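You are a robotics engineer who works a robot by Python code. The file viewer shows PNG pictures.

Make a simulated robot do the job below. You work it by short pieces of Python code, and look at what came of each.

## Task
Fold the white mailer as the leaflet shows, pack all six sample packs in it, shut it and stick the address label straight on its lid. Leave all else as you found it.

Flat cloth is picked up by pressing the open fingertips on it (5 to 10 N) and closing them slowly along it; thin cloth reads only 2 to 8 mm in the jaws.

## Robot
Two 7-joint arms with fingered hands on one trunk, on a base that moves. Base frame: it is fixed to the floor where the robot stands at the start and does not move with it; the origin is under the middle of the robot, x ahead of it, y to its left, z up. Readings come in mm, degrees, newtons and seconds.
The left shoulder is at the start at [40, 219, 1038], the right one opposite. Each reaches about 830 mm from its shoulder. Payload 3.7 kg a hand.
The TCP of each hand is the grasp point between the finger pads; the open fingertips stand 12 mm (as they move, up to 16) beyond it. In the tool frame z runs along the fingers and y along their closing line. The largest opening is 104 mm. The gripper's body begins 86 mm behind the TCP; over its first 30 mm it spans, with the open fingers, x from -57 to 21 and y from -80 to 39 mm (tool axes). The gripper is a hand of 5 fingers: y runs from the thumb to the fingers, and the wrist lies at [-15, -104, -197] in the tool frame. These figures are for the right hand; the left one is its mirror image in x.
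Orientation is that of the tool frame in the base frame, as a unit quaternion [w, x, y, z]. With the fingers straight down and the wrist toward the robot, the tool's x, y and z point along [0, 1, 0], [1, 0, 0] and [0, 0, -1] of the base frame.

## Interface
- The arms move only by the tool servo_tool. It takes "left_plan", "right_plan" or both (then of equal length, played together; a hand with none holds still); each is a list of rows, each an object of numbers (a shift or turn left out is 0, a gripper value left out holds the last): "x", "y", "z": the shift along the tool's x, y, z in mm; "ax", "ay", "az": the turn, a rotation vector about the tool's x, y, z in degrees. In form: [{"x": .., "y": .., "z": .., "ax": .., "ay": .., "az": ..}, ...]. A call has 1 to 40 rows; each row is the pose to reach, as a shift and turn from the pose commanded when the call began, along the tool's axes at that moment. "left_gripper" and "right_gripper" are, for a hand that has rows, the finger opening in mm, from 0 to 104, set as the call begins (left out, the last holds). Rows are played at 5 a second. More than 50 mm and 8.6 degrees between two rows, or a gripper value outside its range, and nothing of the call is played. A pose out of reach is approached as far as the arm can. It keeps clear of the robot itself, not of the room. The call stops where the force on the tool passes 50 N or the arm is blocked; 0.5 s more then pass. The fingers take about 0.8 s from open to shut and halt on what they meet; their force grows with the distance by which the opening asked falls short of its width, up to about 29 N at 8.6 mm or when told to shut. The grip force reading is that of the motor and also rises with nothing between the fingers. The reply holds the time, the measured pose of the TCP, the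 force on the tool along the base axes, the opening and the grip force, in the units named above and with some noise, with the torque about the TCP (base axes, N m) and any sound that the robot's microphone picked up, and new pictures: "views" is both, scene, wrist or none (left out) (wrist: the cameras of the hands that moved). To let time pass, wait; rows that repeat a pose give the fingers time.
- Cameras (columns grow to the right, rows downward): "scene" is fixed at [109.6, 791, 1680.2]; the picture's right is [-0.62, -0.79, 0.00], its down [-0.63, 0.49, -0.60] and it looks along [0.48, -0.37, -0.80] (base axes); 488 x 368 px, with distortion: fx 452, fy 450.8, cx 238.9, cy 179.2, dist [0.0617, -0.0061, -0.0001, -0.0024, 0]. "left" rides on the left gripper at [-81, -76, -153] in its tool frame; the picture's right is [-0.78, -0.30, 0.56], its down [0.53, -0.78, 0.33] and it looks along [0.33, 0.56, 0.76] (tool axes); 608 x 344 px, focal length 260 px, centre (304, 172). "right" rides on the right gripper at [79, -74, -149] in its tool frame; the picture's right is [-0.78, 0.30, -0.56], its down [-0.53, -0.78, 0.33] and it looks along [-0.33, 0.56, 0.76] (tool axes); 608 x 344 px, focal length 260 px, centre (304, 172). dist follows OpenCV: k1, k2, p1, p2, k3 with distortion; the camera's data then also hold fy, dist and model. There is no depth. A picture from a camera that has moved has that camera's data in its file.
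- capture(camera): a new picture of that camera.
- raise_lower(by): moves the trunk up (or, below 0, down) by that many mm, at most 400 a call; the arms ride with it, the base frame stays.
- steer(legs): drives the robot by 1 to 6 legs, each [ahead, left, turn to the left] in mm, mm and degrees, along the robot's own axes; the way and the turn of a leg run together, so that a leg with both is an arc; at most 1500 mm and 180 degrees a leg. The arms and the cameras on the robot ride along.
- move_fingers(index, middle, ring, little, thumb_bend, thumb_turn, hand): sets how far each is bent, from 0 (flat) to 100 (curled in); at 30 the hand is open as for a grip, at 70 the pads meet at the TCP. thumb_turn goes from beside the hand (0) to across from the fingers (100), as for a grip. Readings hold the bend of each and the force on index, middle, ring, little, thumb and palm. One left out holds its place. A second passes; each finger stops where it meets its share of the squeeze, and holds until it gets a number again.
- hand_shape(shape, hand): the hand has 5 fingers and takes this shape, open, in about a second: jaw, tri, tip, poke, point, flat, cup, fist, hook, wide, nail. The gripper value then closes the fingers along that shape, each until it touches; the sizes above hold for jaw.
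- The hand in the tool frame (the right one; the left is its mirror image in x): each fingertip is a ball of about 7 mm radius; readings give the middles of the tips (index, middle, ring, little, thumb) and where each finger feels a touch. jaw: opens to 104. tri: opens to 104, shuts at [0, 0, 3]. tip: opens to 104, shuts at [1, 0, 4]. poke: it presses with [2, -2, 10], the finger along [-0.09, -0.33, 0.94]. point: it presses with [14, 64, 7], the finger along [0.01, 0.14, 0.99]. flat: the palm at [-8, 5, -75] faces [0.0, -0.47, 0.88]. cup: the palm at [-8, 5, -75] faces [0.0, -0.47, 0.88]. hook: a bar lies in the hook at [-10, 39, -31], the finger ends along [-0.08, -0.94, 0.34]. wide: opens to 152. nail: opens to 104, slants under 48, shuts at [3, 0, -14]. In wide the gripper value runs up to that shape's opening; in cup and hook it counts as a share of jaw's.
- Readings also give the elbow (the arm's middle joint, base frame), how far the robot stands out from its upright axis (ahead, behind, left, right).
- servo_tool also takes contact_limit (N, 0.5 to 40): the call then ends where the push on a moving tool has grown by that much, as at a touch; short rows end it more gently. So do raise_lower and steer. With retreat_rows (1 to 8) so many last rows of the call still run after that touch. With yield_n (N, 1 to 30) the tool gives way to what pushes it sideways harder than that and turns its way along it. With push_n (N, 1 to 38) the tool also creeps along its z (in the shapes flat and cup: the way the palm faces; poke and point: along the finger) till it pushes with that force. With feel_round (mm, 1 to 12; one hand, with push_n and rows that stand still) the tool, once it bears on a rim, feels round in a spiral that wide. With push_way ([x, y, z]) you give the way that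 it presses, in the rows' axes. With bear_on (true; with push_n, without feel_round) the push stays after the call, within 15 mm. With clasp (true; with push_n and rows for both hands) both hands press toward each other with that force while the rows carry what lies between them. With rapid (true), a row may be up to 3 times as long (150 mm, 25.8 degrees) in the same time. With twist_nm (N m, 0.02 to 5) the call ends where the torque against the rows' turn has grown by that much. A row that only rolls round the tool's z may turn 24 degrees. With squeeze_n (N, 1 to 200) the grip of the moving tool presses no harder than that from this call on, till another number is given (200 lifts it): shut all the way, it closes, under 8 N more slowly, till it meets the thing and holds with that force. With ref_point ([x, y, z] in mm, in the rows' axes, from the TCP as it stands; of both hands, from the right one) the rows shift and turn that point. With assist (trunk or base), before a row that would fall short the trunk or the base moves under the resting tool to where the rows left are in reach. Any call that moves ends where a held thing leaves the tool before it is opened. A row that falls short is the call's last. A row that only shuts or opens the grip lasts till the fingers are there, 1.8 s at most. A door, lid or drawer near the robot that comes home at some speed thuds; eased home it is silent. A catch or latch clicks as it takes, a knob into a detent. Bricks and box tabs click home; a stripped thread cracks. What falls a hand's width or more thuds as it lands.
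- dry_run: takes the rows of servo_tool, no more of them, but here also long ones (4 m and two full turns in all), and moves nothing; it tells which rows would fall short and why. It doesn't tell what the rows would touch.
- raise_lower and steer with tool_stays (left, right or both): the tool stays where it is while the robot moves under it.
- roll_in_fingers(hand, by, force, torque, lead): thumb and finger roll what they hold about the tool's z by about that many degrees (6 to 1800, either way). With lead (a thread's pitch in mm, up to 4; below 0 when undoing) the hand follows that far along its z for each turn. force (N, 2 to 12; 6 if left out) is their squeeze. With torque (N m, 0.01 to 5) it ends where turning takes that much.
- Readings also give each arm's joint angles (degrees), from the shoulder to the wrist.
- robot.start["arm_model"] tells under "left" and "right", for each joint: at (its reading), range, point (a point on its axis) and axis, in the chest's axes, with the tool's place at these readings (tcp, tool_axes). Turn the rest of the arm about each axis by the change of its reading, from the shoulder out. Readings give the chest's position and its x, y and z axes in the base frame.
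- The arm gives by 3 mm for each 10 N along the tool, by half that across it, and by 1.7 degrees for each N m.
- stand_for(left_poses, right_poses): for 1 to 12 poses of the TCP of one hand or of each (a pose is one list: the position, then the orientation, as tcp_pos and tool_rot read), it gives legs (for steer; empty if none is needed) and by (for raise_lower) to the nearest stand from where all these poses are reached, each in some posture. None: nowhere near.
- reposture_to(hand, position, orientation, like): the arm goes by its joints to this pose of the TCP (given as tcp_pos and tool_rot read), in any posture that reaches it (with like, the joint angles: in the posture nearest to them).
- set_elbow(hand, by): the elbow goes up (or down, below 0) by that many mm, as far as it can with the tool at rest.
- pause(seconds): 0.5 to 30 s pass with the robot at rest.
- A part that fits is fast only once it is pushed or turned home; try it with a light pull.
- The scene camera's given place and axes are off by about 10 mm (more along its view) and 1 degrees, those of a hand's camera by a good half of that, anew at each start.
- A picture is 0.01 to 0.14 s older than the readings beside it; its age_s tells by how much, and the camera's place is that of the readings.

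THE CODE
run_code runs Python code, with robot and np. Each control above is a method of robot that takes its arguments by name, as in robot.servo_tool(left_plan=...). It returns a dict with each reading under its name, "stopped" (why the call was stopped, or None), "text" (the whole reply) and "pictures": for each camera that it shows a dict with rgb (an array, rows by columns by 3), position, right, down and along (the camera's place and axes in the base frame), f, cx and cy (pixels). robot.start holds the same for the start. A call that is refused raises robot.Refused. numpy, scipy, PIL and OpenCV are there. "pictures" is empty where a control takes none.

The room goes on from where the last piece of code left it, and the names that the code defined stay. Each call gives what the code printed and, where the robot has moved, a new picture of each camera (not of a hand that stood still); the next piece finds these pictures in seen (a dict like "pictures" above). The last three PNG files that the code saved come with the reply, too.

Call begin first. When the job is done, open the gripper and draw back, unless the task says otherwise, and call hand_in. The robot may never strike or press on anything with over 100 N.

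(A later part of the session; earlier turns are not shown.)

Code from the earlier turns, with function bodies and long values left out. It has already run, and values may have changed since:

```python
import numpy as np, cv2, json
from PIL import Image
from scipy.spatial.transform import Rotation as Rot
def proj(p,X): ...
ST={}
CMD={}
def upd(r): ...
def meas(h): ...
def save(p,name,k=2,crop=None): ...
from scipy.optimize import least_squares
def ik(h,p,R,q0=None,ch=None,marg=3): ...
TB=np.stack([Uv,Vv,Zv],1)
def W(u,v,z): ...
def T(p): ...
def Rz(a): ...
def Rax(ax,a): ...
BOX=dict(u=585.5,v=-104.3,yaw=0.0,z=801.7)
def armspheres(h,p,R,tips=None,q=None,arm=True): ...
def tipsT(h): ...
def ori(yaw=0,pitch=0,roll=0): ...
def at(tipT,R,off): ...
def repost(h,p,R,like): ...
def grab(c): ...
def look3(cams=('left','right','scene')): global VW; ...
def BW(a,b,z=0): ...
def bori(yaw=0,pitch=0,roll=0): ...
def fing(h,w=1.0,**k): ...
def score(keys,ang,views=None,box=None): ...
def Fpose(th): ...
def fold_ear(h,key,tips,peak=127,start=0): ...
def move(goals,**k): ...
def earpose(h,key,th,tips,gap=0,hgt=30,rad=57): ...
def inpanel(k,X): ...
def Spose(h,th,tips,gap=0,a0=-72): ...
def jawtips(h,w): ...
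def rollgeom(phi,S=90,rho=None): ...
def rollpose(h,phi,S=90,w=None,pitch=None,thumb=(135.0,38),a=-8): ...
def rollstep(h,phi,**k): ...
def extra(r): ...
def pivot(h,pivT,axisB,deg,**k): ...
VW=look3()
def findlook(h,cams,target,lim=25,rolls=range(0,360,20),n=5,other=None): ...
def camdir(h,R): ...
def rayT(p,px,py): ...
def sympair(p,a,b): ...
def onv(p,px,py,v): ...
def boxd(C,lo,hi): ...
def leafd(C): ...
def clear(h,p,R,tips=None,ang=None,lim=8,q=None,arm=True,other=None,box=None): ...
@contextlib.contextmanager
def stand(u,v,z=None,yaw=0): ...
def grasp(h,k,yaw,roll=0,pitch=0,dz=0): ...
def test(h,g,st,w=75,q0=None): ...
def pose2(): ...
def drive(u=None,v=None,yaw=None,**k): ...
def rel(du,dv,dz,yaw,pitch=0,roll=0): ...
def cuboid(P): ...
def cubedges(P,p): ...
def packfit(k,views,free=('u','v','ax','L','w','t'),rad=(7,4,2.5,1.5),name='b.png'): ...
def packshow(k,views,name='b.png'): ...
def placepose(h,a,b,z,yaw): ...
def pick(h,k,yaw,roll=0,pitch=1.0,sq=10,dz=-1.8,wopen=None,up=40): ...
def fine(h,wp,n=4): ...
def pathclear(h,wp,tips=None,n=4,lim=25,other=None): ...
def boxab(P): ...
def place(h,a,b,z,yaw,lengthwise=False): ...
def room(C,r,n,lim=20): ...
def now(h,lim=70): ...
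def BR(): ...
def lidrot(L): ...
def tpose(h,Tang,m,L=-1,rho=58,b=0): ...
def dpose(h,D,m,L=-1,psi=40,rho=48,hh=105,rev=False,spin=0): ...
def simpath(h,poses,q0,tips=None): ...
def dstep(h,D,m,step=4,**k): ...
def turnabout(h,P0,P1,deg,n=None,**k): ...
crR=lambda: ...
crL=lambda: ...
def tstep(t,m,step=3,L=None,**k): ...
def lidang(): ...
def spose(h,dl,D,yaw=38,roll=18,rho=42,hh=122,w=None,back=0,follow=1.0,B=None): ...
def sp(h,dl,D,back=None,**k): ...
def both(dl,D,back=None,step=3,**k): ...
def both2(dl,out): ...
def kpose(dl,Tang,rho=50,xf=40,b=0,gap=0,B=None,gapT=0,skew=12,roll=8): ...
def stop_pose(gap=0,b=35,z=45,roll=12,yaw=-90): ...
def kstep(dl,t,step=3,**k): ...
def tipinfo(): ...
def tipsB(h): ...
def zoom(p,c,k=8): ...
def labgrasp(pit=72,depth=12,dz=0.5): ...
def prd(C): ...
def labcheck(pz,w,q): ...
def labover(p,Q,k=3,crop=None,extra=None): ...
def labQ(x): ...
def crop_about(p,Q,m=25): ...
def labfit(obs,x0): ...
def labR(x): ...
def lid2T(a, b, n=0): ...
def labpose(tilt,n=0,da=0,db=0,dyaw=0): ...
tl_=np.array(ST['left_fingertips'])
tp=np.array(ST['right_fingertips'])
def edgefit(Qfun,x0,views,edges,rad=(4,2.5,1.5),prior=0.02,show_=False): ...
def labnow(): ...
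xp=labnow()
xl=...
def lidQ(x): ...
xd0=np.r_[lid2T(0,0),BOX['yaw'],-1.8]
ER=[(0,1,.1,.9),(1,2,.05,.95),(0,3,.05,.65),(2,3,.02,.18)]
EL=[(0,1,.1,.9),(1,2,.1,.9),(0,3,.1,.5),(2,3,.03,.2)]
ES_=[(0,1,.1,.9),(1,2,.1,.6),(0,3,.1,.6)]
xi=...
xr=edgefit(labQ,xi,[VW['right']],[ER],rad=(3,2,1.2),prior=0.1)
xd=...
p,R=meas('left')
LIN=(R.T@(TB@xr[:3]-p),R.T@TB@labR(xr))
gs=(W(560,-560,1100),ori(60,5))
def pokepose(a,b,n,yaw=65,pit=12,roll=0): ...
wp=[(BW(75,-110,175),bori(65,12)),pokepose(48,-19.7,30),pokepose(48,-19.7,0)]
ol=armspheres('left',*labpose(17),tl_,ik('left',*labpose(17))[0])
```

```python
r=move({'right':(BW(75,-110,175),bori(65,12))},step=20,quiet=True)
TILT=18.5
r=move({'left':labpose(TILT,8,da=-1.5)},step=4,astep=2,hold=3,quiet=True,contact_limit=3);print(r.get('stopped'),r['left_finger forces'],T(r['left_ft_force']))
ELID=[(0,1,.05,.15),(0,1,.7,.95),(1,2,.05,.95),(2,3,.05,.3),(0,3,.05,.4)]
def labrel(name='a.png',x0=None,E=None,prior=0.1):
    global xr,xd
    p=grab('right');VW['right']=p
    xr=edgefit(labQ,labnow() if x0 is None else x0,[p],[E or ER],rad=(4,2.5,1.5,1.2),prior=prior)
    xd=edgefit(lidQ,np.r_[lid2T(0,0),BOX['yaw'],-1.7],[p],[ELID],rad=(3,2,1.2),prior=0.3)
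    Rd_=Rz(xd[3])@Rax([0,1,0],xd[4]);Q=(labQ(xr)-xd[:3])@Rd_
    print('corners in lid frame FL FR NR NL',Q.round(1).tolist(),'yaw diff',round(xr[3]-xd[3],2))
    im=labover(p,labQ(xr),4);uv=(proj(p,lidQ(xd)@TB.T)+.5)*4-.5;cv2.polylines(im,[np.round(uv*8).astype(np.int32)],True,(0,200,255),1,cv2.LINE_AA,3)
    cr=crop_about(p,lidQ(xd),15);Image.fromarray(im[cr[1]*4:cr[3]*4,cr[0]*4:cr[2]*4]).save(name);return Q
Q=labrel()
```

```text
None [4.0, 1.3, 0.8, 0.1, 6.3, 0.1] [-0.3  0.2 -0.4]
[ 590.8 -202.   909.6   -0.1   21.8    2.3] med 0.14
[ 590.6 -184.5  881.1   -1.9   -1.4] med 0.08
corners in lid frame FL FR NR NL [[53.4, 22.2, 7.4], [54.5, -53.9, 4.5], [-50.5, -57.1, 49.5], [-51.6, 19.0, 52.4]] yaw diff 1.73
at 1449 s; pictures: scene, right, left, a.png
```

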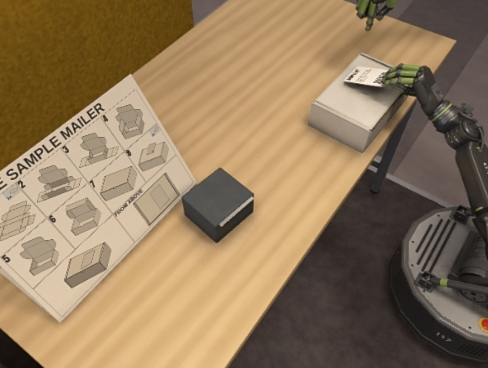

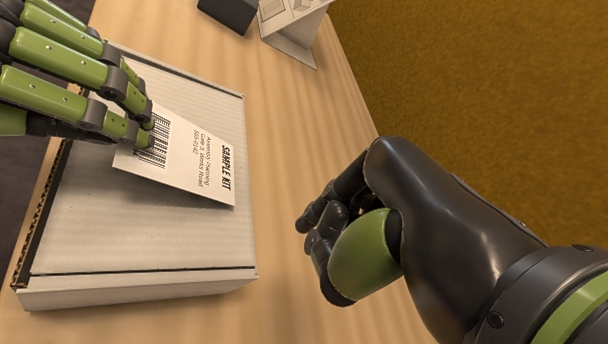

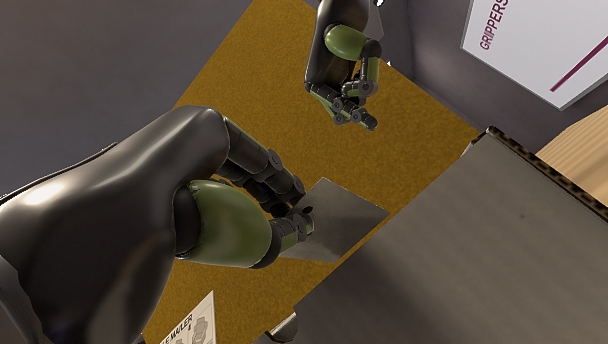

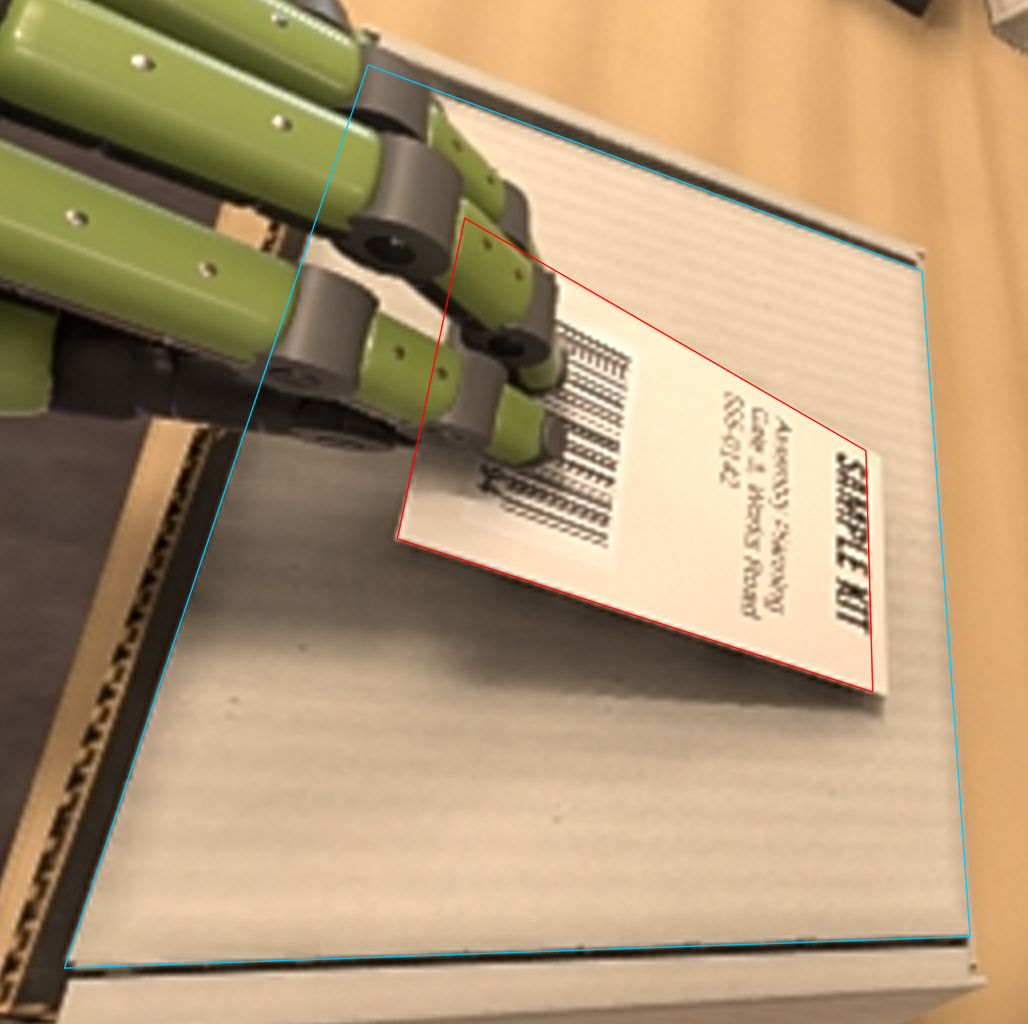

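```python
def edgefit(Qfun,x0,views,edges,rad=(4,2.5,1.5),prior=0.02,pol=None):
    x0=np.array(x0,float);x=x0.copy();pol=(Qfun is not lidQ) if pol is None else pol
    G=[cv2.GaussianBlur(p['rgb'].astype(np.float32),(0,0),0.6) for p in views]
    if pol: G=[cv2.GaussianBlur(cv2.morphologyEx(p['rgb'],cv2.MORPH_CLOSE,np.ones((1,1),np.uint8)).astype(np.float32),(0,0),0.6) for p in views]
    for rd in rad:
      for it in range(2):
        Q=Qfun(x);M=[]
        for p,g,E in zip(views,G,edges):
            cc=proj(p,TB@Q.mean(0))[0]
            for i,j,t0,t1 in E:
                ts=np.linspace(t0,t1,16);uv=proj(p,(Q[i]+ts[:,None]*(Q[j]-Q[i]))@TB.T);d=uv[-1]-uv[0];n=np.array([-d[1],d[0]])/np.linalg.norm(d)
                if n@(uv[0]-cc)<0: n=-n
                ss=np.arange(-rd-.5,rd+.51,.125);P=uv[:,None]+ss[None,:,None]*n
                val=cv2.remap(g,P[...,0].astype(np.float32),P[...,1].astype(np.float32),cv2.INTER_CUBIC);dv=val[:,:-8]-val[:,8:]
                gr=(np.minimum(dv.sum(2),60)+0.05*dv.sum(2) if pol else np.linalg.norm(dv,axis=2))*np.exp(-.5*(ss[4:-4]/(1.3*rd))**2)
                if pol and rd>2: gr=gr*np.exp(-.5*((ss[4:-4]-ss[4:-4][np.percentile(gr,25,axis=0).argmax()])/1.0)**2)
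                M.append((p,i,j,ts,P[np.arange(len(ts)),gr.argmax(1)+4],n))
        def f(x):
            Q=Qfun(x);return np.concatenate([(x-x0)*prior]+[(proj(p,(Q[i]+ts[:,None]*(Q[j]-Q[i]))@TB.T)-P)@n for p,i,j,ts,P,n in M])
        r=least_squares(f,x,loss='cauchy',f_scale=.6);x=r.x
    print(x.round(1),'med',np.median(abs(r.fun)).round(2));return x
print('pred',labnow().round(1));Q=labrel(prior=0.2)
```

```text
pred [ 590.  -203.3  911.7   -1.8   18.3   -0.1]
[ 592.3 -203.6  911.    -2.    19.2    0.7] med 0.05
[ 590.6 -184.5  881.2   -1.9   -1.2] med 0.14
corners in lid frame FL FR NR NL [[56.7, 18.9, 10.2], [56.3, -57.3, 9.4], [-50.8, -57.0, 49.4], [-50.4, 19.1, 50.2]] yaw diff -0.11
at 1449 s; pictures: a.png
```

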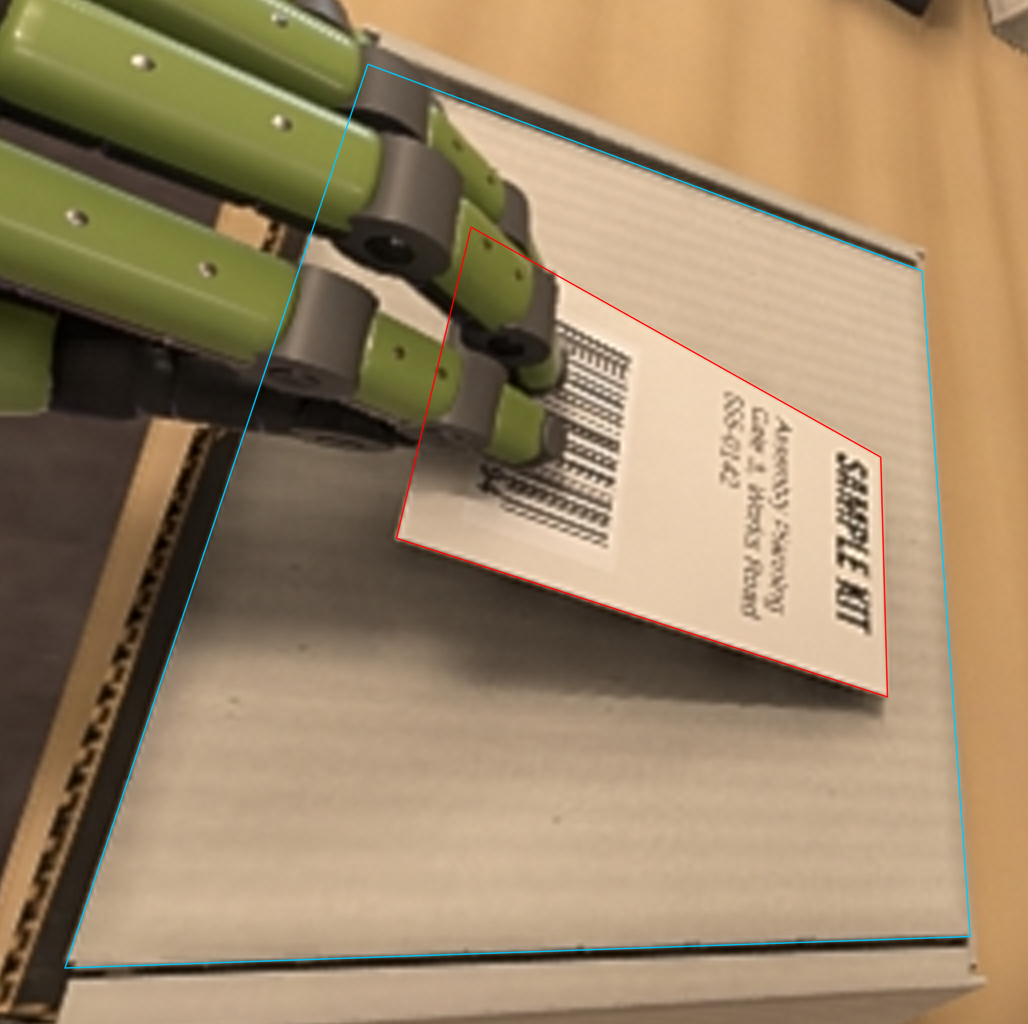

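```python
p0,R0=CMD['left']
def inhand():
    p=grab('left');pp,RR=meas('left');x=edgefit(labQ,labnow()+np.r_[-2,0,1.5,0,0,0],[p],[[(0,1,.1,.9),(1,2,.1,.9),(0,3,.1,.5),(2,3,.03,.2)]],rad=(6,4,2,1.2),prior=0.1,pol=False);return p
for dz in(6,9,11):
    g=(p0+[0,0,-dz],R0);r=move({'left':g},step=1.5,hold=3,quiet=True);CMD['left']=g
    print(dz,r['left_finger forces'],T(r['left_ft_force']),extra(r),'pred',labnow().round(1))
    Q=labrel(prior=0.2)
pl=grab('left');save(pl,'b.png',5,crop=(220,140,440,320))
```

```text
6 [4.1, 1.0, 1.1, 0.0, 6.2, 0.0] [-0.   0.3 -0.6] [] pred [ 590.8 -204.5  905.2   -1.7   18.2   -0. ]
[ 592.4 -204.4  905.    -2.    19.2    0.3] med 0.06
[ 590.7 -184.5  881.2   -1.9   -1.3] med 0.18
corners in lid frame FL FR NR NL [[56.6, 18.1, 4.0], [56.2, -58.1, 3.6], [-50.8, -57.7, 43.6], [-50.4, 18.5, 44.1]] yaw diff -0.18
9 [4.0, 1.1, 1.2, 0.0, 6.2, 0.0] [ 1.2 -0.7  0. ] [] pred [ 592.2 -203.8  902.    -1.8   18.3   -0.1]
[ 592.7 -204.5  901.9   -2.1   19.2    0.5] med 0.06
[ 590.7 -184.5  881.2   -1.9   -1.3] med 0.17
corners in lid frame FL FR NR NL [[57.0, 18.0, 1.0], [56.4, -58.2, 0.4], [-50.7, -57.7, 40.3], [-50.1, 18.5, 40.9]] yaw diff -0.26
11 [4.1, 1.1, 1.0, 0.0, 6.2, 0.0] [0.8 0.8 0.5] [] pred [ 590.6 -205.4  899.6   -1.8   18.3   -0.1]
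[ 592.7 -204.7  900.3   -2.    17.5    0.4] med 0.07
[ 590.7 -184.5  881.1   -1.9   -1.3] med 0.16
corners in lid frame FL FR NR NL [[57.4, 17.7, 0.9], [57.1, -58.5, 0.5], [-51.2, -58.2, 37.2], [-50.8, 18.0, 37.7]] yaw diff -0.15
at 1453 s; pictures: scene, left, a.png, b.png
```

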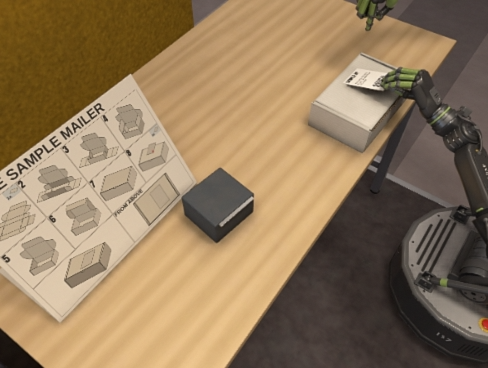

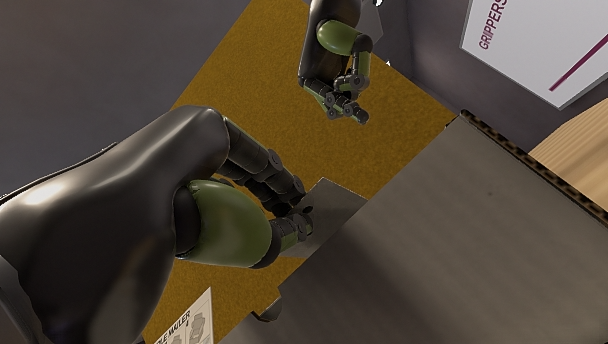

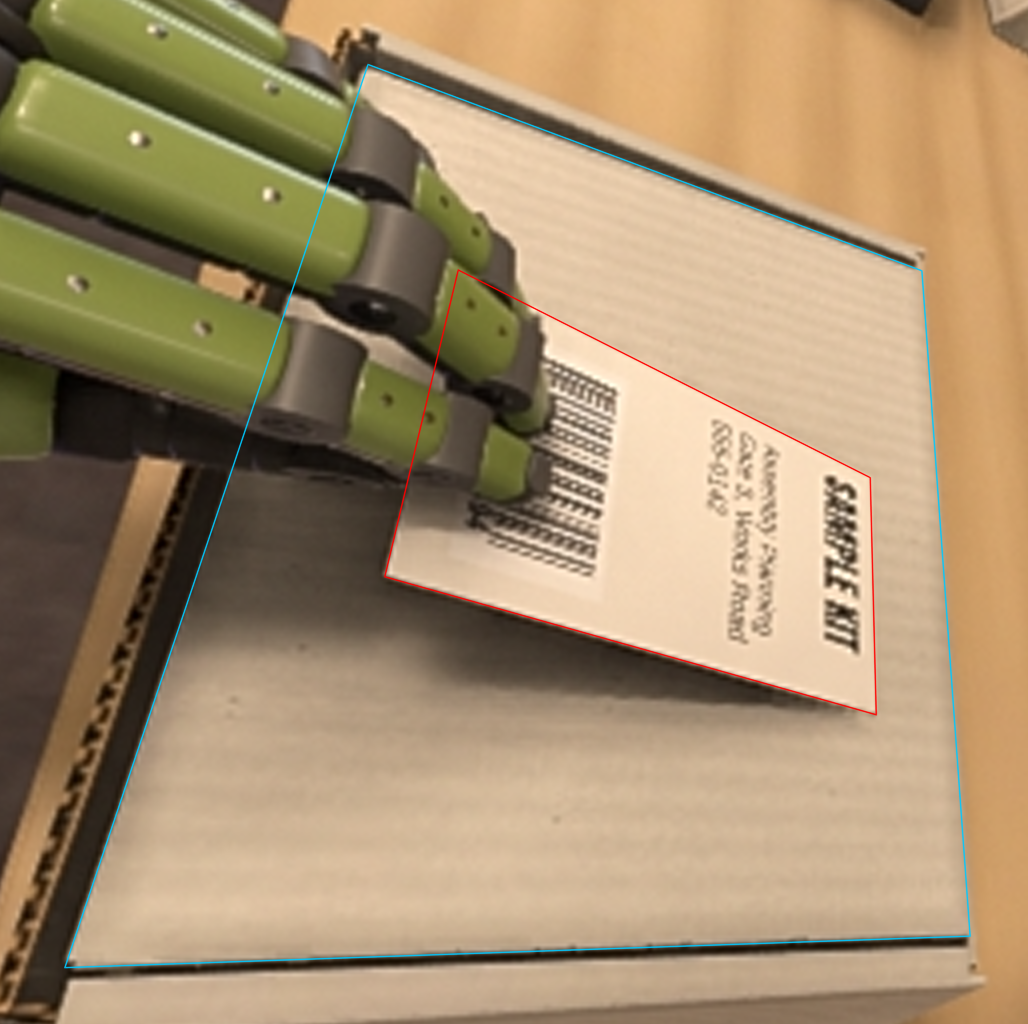

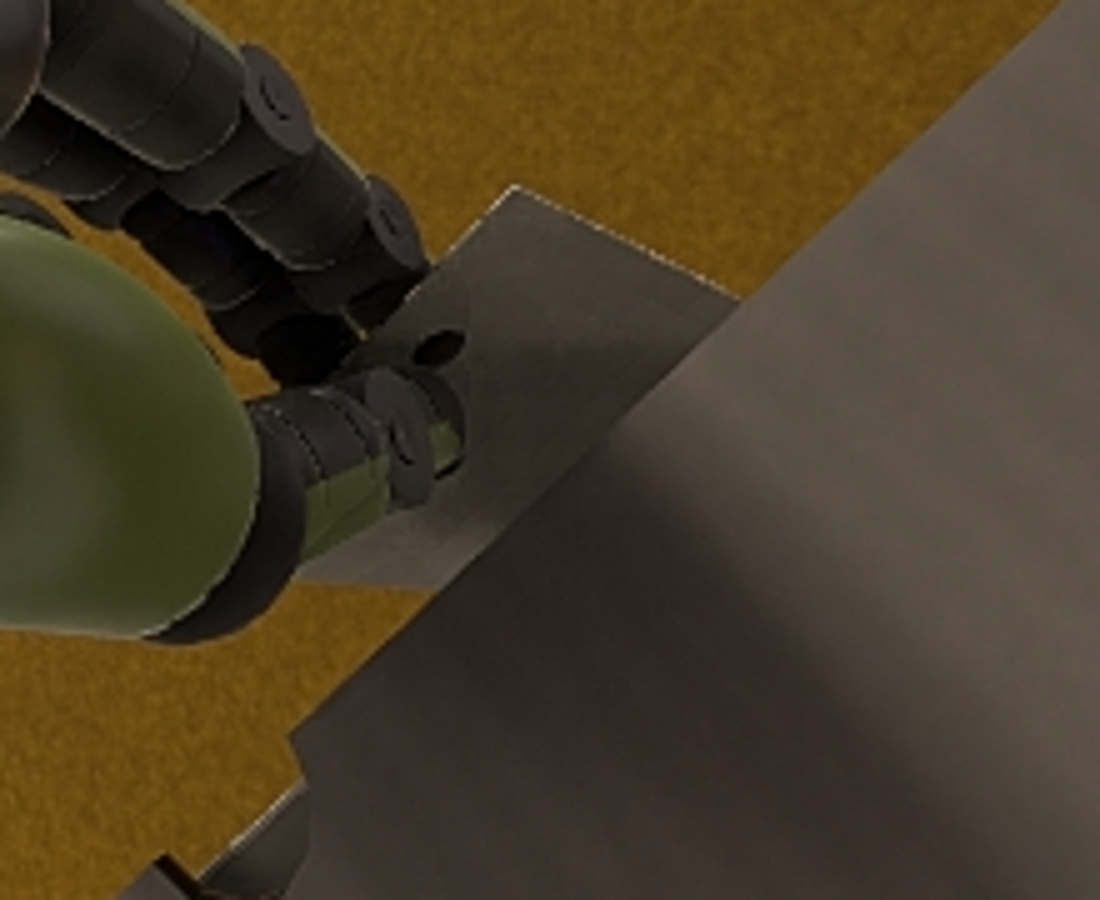

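```python
BOX.update(u=588.6,v=-184.5,z=801.0)
r=move({'right':[pokepose(52,-20,40),pokepose(52,-20,10)]},step=10,hold=2,quiet=True);print(tipsT('right')[0],lid2T(52,-20,0))
r=move({'right':pokepose(52,-20,-3)},step=1,quiet=True,contact_limit=2);print(r.get('stopped'),r['right_finger forces'],T(r['right_ft_force']),tipsT('right')[0],extra(r))
r=upd(robot.pause(seconds=0.6));print(r['right_finger forces'],r['left_finger forces'])
look3();save(VW['right'],'a.png',2.2)
```

```text
[ 643.4 -209.8  901.9] [ 641.9 -206.3  883.5]
stopped in row 14 (right hand): the force on the tool changed by as much as was asked; the commanded pose now lies on the row's line, as far along as the tool got [2.8, 0.0, 0.0, 0.1, 0.0, 0.1] [1.3 0.2 2.9] [ 642.3 -202.7  891.2] ["stopped in row 14 (right hand): the force on the tool changed by as much as was asked; the commanded pose now lies on the row's line, as far along as the tool got"]
[1.9, 0.0, 0.1, 0.1, 0.0, 0.0] [4.9, 1.4, 0.6, 0.1, 6.9, 0.0]
at 1461 s; pictures: scene, right, a.png
```

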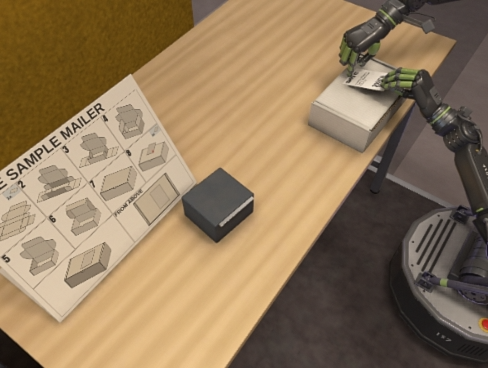

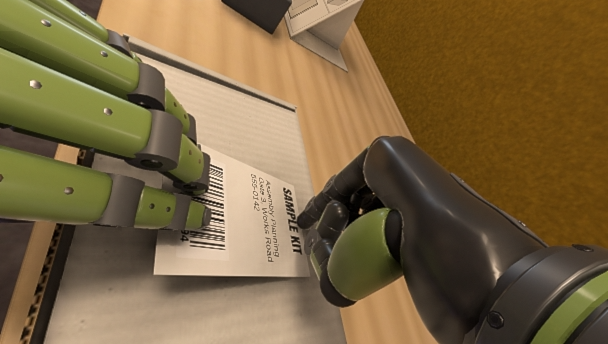

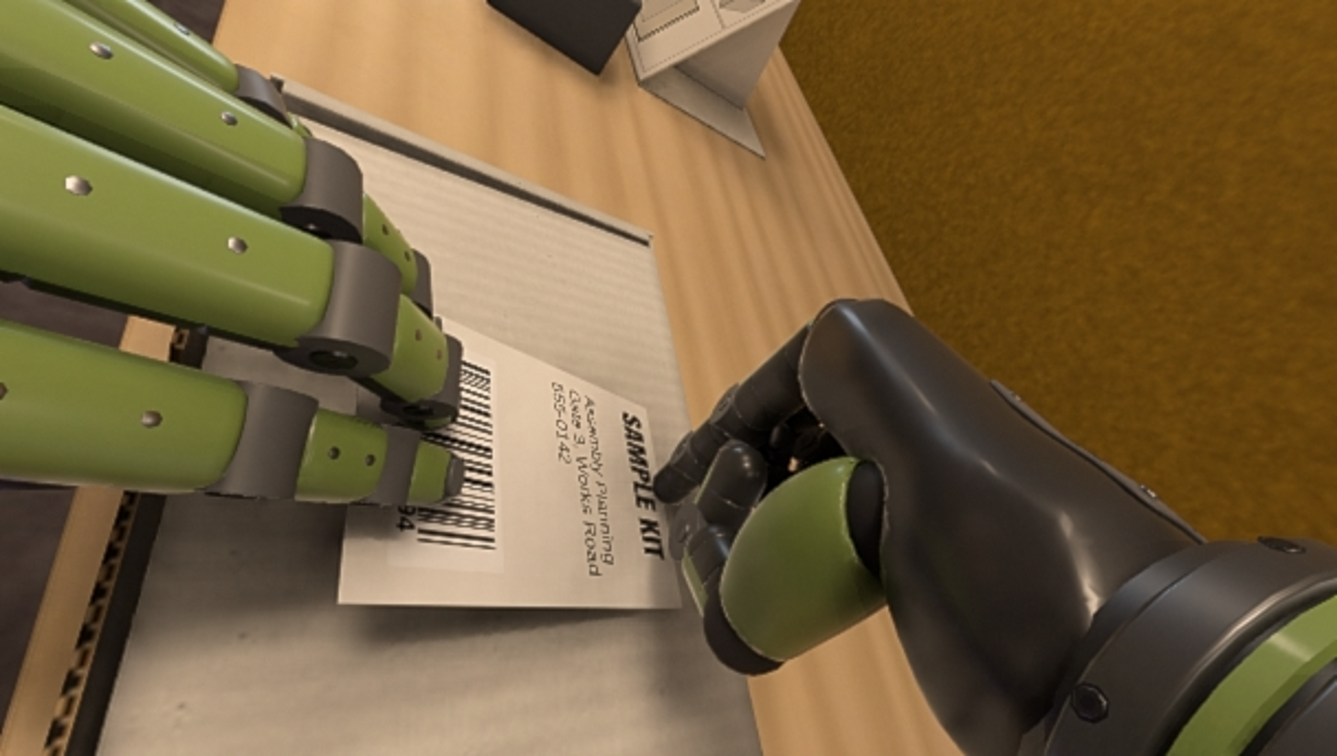

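```python
p,R=CMD['right']
r=move({'right':[(p+[0,0,6],R),(p+BR()@np.array([-7,0,6]),R)]},step=2,hold=2,quiet=True)
r=move({'right':(p+BR()@np.array([-7,0,-3]),R)},step=0.7,quiet=True,contact_limit=1.8);print(bool(r.get('stopped')),r['right_finger forces'],T(r['right_ft_force']),tipsT('right')[0])
r=upd(robot.pause(seconds=0.6));print(r['right_finger forces'],r['left_finger forces'])
look3();save(VW['right'],'a.png',4,crop=(130,110,370,310))
```

```text
True [0.8, 0.1, 0.0, 0.1, 0.0, 0.1] [-0.5 -0.6  0.9] [ 633.  -205.7  894.6]
[0.6, 0.1, 0.0, 0.0, 0.0, 0.1] [5.8, 1.3, 0.8, 0.0, 7.8, 0.0]
at 1466 s; pictures: scene, right, a.png
```

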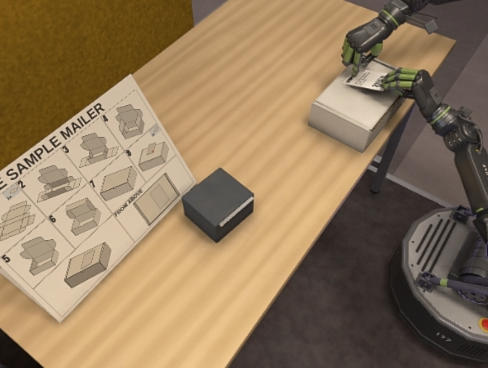

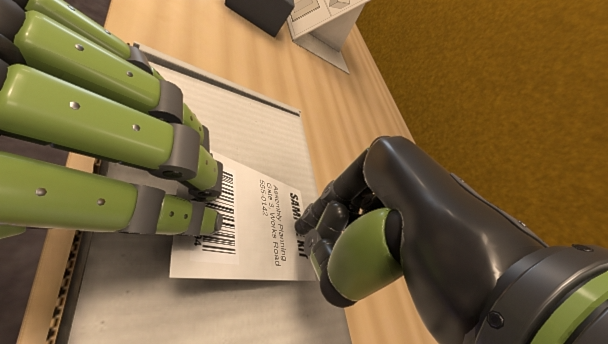

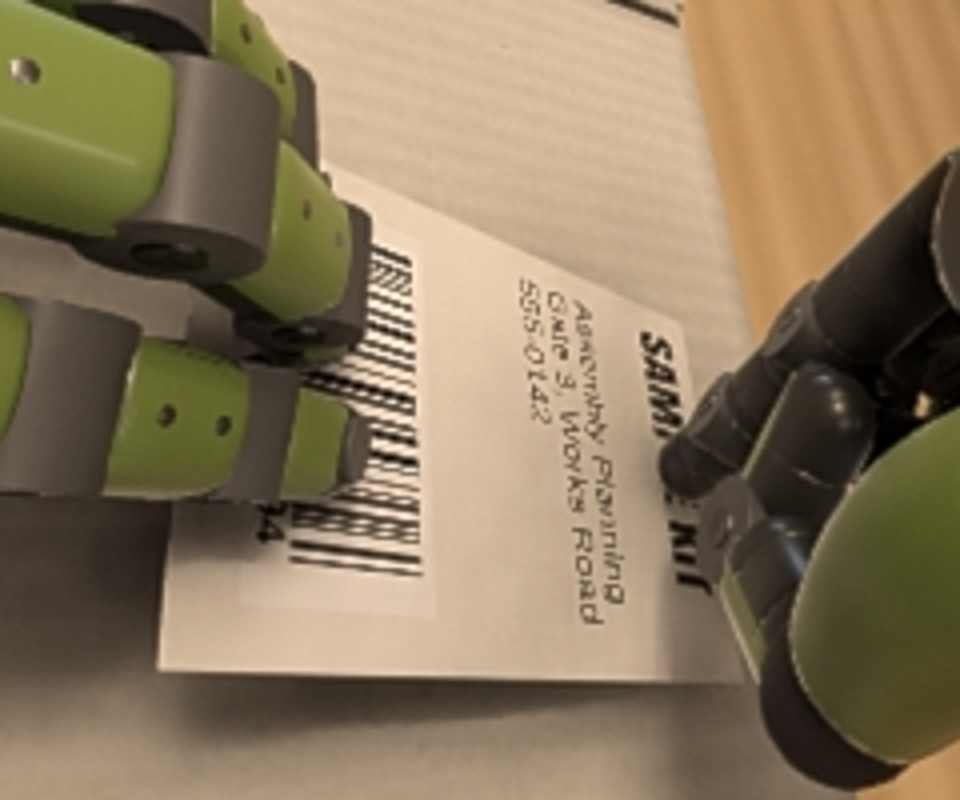

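```python
import inspect
import dis
np.set_printoptions(precision=2,suppress=True)
r=robot.pause(seconds=1.0); upd(r)
print(r['text'])
print('tipsB L',tipsB('left')); print('tipsB R',tipsB('right'))
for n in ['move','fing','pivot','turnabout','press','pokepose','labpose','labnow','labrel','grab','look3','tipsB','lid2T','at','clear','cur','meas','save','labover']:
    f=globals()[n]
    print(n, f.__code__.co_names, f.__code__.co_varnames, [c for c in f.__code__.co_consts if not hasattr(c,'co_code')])
for c in ['left','right','scene']:
    p=grab(c); save(p,c+'.png',k=2)
```

```text
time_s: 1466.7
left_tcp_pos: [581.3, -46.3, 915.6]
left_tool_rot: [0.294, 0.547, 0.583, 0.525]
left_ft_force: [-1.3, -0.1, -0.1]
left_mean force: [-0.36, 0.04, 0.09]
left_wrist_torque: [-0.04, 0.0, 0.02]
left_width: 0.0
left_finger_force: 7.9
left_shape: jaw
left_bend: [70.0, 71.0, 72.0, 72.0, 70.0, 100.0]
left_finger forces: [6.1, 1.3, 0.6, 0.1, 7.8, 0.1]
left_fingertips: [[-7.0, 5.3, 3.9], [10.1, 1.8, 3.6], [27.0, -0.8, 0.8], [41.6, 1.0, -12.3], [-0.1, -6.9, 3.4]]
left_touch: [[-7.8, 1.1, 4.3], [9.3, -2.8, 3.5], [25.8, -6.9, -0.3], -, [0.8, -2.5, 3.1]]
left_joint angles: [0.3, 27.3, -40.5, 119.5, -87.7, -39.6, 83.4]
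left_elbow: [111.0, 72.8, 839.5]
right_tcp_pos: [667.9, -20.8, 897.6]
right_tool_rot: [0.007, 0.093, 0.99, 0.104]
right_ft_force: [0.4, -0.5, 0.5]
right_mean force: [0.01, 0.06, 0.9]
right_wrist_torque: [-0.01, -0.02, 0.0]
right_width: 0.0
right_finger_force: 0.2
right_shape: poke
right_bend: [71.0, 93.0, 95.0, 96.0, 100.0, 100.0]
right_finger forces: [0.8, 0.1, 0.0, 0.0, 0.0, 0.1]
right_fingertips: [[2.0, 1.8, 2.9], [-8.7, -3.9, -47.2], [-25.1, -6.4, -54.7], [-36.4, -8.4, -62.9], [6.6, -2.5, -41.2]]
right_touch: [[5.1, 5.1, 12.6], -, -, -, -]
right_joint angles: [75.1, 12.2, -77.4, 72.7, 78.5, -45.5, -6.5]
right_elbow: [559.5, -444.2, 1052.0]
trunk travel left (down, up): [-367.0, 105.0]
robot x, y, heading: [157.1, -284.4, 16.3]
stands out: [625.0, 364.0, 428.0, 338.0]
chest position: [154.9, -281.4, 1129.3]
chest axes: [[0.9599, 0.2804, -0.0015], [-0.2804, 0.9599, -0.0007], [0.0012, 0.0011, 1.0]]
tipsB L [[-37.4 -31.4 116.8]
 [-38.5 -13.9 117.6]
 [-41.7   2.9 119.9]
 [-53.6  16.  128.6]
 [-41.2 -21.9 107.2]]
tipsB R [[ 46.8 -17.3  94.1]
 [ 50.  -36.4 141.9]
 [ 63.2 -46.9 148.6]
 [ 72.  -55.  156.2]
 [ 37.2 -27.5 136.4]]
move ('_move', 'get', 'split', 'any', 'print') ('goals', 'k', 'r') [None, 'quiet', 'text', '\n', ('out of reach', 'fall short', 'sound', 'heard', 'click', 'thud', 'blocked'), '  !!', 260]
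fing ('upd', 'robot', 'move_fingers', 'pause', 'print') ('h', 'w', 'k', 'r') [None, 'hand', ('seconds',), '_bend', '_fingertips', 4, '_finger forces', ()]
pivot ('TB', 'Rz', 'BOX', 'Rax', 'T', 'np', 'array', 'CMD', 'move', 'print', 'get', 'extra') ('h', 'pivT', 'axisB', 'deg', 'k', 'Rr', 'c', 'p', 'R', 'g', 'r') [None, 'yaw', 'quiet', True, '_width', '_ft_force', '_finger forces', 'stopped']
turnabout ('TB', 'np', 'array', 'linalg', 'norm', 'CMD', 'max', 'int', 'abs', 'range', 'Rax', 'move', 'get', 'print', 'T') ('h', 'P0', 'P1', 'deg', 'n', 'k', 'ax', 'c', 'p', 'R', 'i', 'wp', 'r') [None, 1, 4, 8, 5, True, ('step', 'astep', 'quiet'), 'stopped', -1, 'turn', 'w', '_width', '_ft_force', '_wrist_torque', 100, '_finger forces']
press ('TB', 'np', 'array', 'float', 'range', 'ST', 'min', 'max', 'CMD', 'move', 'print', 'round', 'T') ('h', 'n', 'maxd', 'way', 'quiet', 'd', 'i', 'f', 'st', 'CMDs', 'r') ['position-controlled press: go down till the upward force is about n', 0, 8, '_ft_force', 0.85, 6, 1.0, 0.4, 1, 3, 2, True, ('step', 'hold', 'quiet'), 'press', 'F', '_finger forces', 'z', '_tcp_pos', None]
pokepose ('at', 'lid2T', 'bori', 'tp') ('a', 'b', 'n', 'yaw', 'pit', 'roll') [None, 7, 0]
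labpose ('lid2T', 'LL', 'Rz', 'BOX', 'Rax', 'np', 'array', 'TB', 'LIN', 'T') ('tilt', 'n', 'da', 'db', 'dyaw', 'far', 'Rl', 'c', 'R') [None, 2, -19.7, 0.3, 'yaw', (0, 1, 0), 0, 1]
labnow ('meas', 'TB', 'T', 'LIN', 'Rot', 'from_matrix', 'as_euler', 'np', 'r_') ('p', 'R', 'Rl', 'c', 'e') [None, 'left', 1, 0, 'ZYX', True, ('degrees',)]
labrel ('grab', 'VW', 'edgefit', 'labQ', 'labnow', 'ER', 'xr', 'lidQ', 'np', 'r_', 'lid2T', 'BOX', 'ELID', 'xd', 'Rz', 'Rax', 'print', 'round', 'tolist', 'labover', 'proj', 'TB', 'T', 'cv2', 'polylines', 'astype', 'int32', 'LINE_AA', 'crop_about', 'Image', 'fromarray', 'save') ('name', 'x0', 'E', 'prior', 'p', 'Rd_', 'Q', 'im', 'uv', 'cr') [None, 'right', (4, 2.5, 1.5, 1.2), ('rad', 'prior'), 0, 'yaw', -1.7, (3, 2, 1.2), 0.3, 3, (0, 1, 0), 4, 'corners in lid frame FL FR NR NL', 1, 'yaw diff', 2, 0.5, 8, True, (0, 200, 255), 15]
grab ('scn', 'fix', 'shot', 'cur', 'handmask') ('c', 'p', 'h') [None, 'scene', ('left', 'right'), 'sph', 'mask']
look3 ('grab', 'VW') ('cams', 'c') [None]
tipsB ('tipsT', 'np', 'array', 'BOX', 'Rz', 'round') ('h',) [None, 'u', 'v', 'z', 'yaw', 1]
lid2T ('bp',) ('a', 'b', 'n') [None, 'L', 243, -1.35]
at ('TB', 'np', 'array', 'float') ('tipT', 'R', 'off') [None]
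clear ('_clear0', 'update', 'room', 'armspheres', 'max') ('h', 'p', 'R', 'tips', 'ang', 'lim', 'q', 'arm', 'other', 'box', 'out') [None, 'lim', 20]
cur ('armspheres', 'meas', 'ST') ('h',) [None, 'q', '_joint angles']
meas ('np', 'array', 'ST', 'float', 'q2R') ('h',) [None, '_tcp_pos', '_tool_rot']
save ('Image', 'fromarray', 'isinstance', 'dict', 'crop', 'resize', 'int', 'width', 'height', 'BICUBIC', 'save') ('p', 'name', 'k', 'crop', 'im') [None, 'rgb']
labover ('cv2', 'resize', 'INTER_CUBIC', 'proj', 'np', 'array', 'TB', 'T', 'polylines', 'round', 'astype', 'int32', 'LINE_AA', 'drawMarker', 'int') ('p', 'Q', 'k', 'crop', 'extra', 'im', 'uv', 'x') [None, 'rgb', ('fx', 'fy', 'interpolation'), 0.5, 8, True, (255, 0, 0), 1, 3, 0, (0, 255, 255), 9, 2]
at 1467 s; pictures: scene, left.png, right.png, scene.png
```

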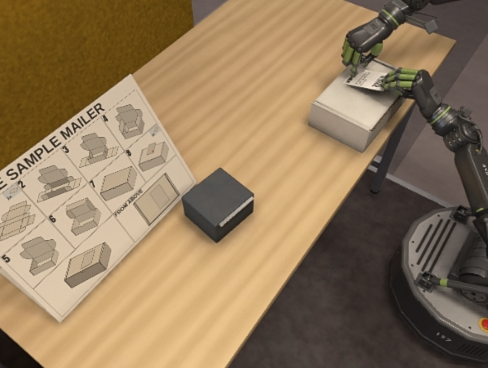

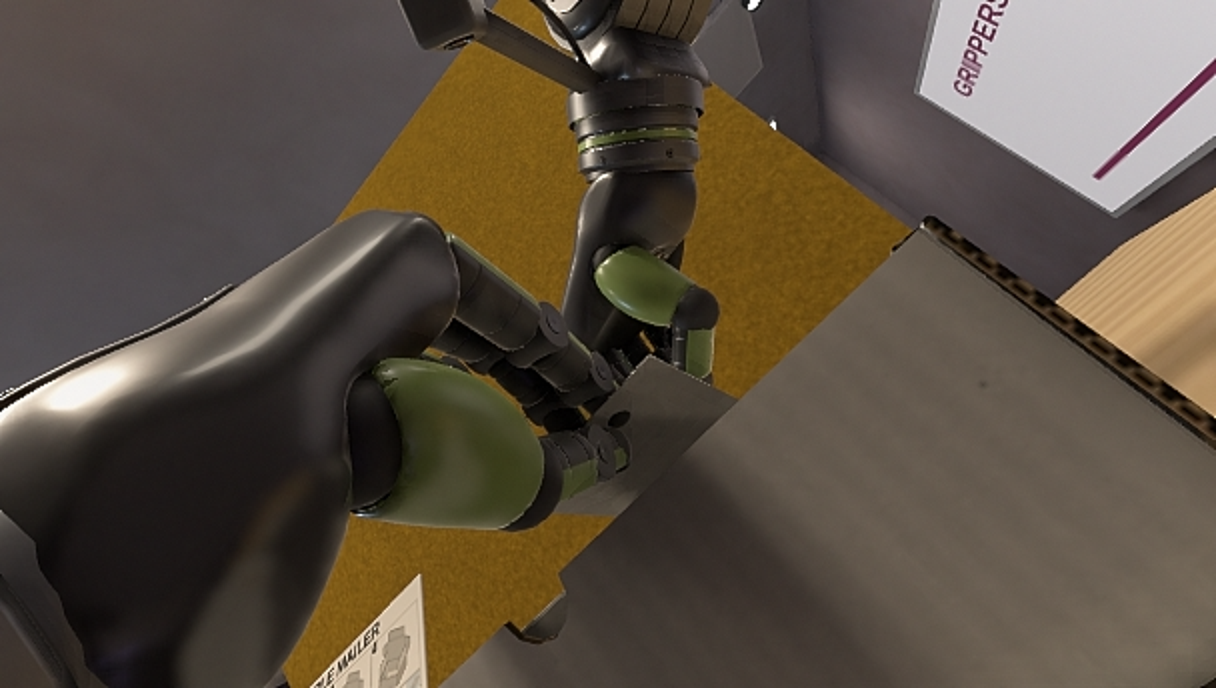

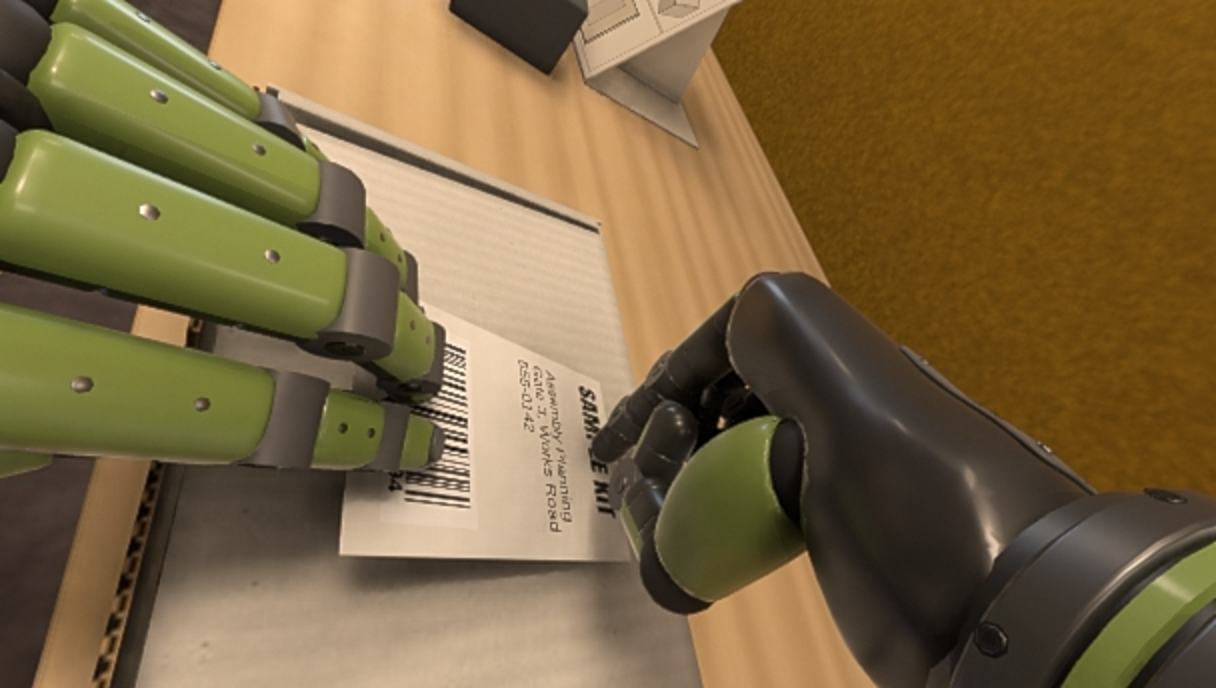

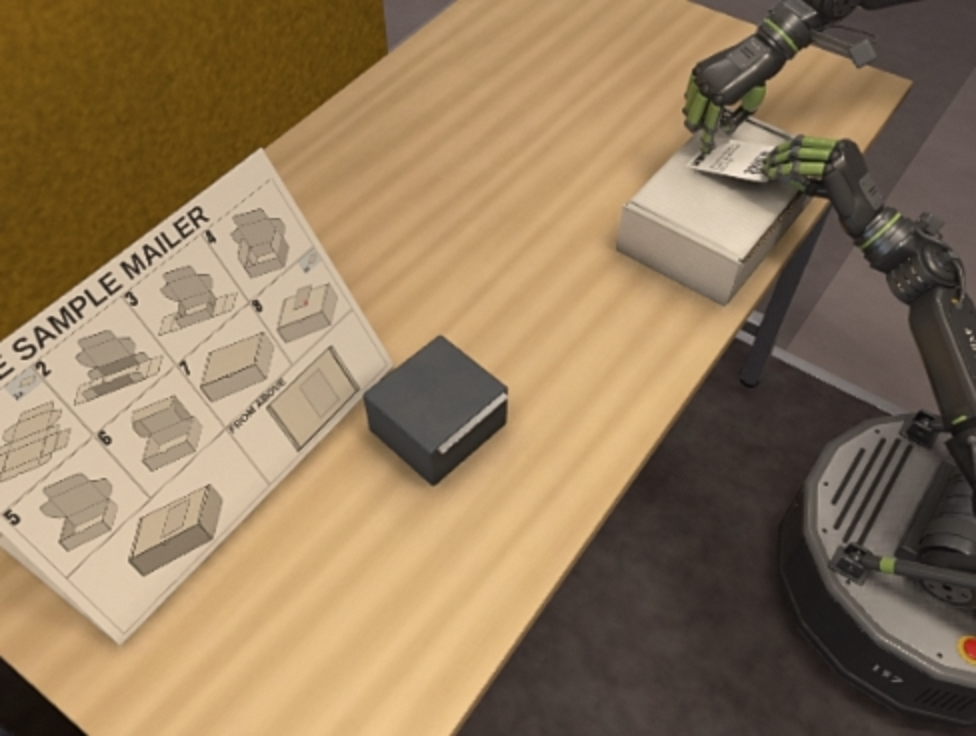

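```python
def lidB(P):
    # table point -> (a,b,n) in lid frame
    o=np.array(lid2T(0,0,0)); M=np.array([np.array(lid2T(1,0,0))-o,np.array(lid2T(0,1,0))-o,np.array(lid2T(0,0,1))-o]).T
    return np.linalg.solve(M,(np.array(P)-o).T).T
print(lidB(tipsT('right'))[0], lidB(tipsT('left')))
def fm(h):
    r=robot.pause(seconds=0.6); upd(r); return np.array(r[h+'_mean force']), r[h+'_finger forces']
for i in range(5):
    f,ff=fm('right')
    print(i,f,ff,lidB(tipsT('right'))[0], ST['left_mean force'],ST['left_finger forces'])
    if f[2]>2.3: break
    p,R=CMD['right']
    move({'right':(p+np.array([0,0,-0.8]),R)},step=2,hold=1,quiet=True)
```

```text
[ 45.25 -17.25  11.88] [[-38.23 -31.35  37.21]
 [-39.29 -13.94  38.02]
 [-42.45   2.93  40.38]
 [-54.07  16.01  49.43]
 [-42.37 -21.92  27.69]]
0 [0.29 0.04 0.62] [0.8, 0.0, 0.0, 0.1, 0.0, 0.0] [ 45.99 -15.63  11.52] [-0.45, -0.38, -0.09] [6.1, 1.3, 0.3, 0.0, 7.9, 0.0]
1 [1.15 1.16 2.87] [4.0, 0.0, 0.0, 0.0, 0.0, 0.0] [ 43.09 -19.82  11.78] [-0.51, -0.22, -0.44] [6.0, 1.4, 0.2, 0.1, 8.1, 0.1]
at 1469 s; pictures: scene
```

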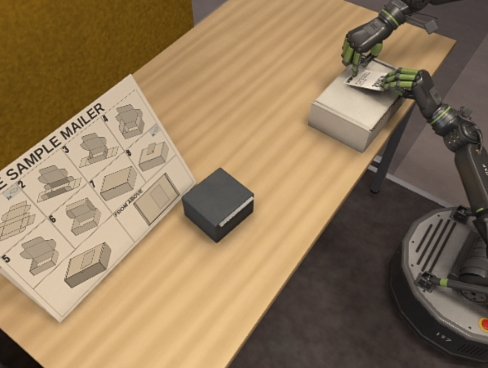

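```python
fing('left',w=0.6,index=52,middle=52,ring=50,little=48)
print(fm('right'),fm('left'))
print(ST['left_bend'],ST['left_fingertips'],ST.get('left_touch'))
print(lidB(tipsT('left')))
for c in ['left','right']:
    p=grab(c); save(p,c+'.png',k=2)
```

```text
[58.0, 59.0, 66.0, 58.0, 71.0, 100.0] [-1.2, -7.0, 3.1] [0.1, 0.0, 0.0, 0.0, 0.5, 0.1]
(array([1.24, 1.19, 2.58]), [2.8, 0.0, 0.0, 0.0, 0.0, 0.1]) (array([-0.56, -0.02, -0.28]), [0.1, 0.1, 0.0, 0.1, 0.5, 0.0])
[53.0, 54.0, 56.0, 48.0, 75.0, 100.0] [[-8.2, 27.3, 6.9], [9.7, 26.0, 5.6], [27.2, 25.8, -0.1], [41.0, 37.6, -12.6], [-1.2, -7.0, 3.1]] [None, None, None, None, [0.3, 0.4, 3.9]]
[[-28.57 -37.36  56.2 ]
 [-29.83 -19.72  59.54]
 [-34.93  -2.96  65.17]
 [-42.83   7.14  83.1 ]
 [-42.72 -22.98  27.34]]
at 1472 s; pictures: scene, left, left.png, right.png
```

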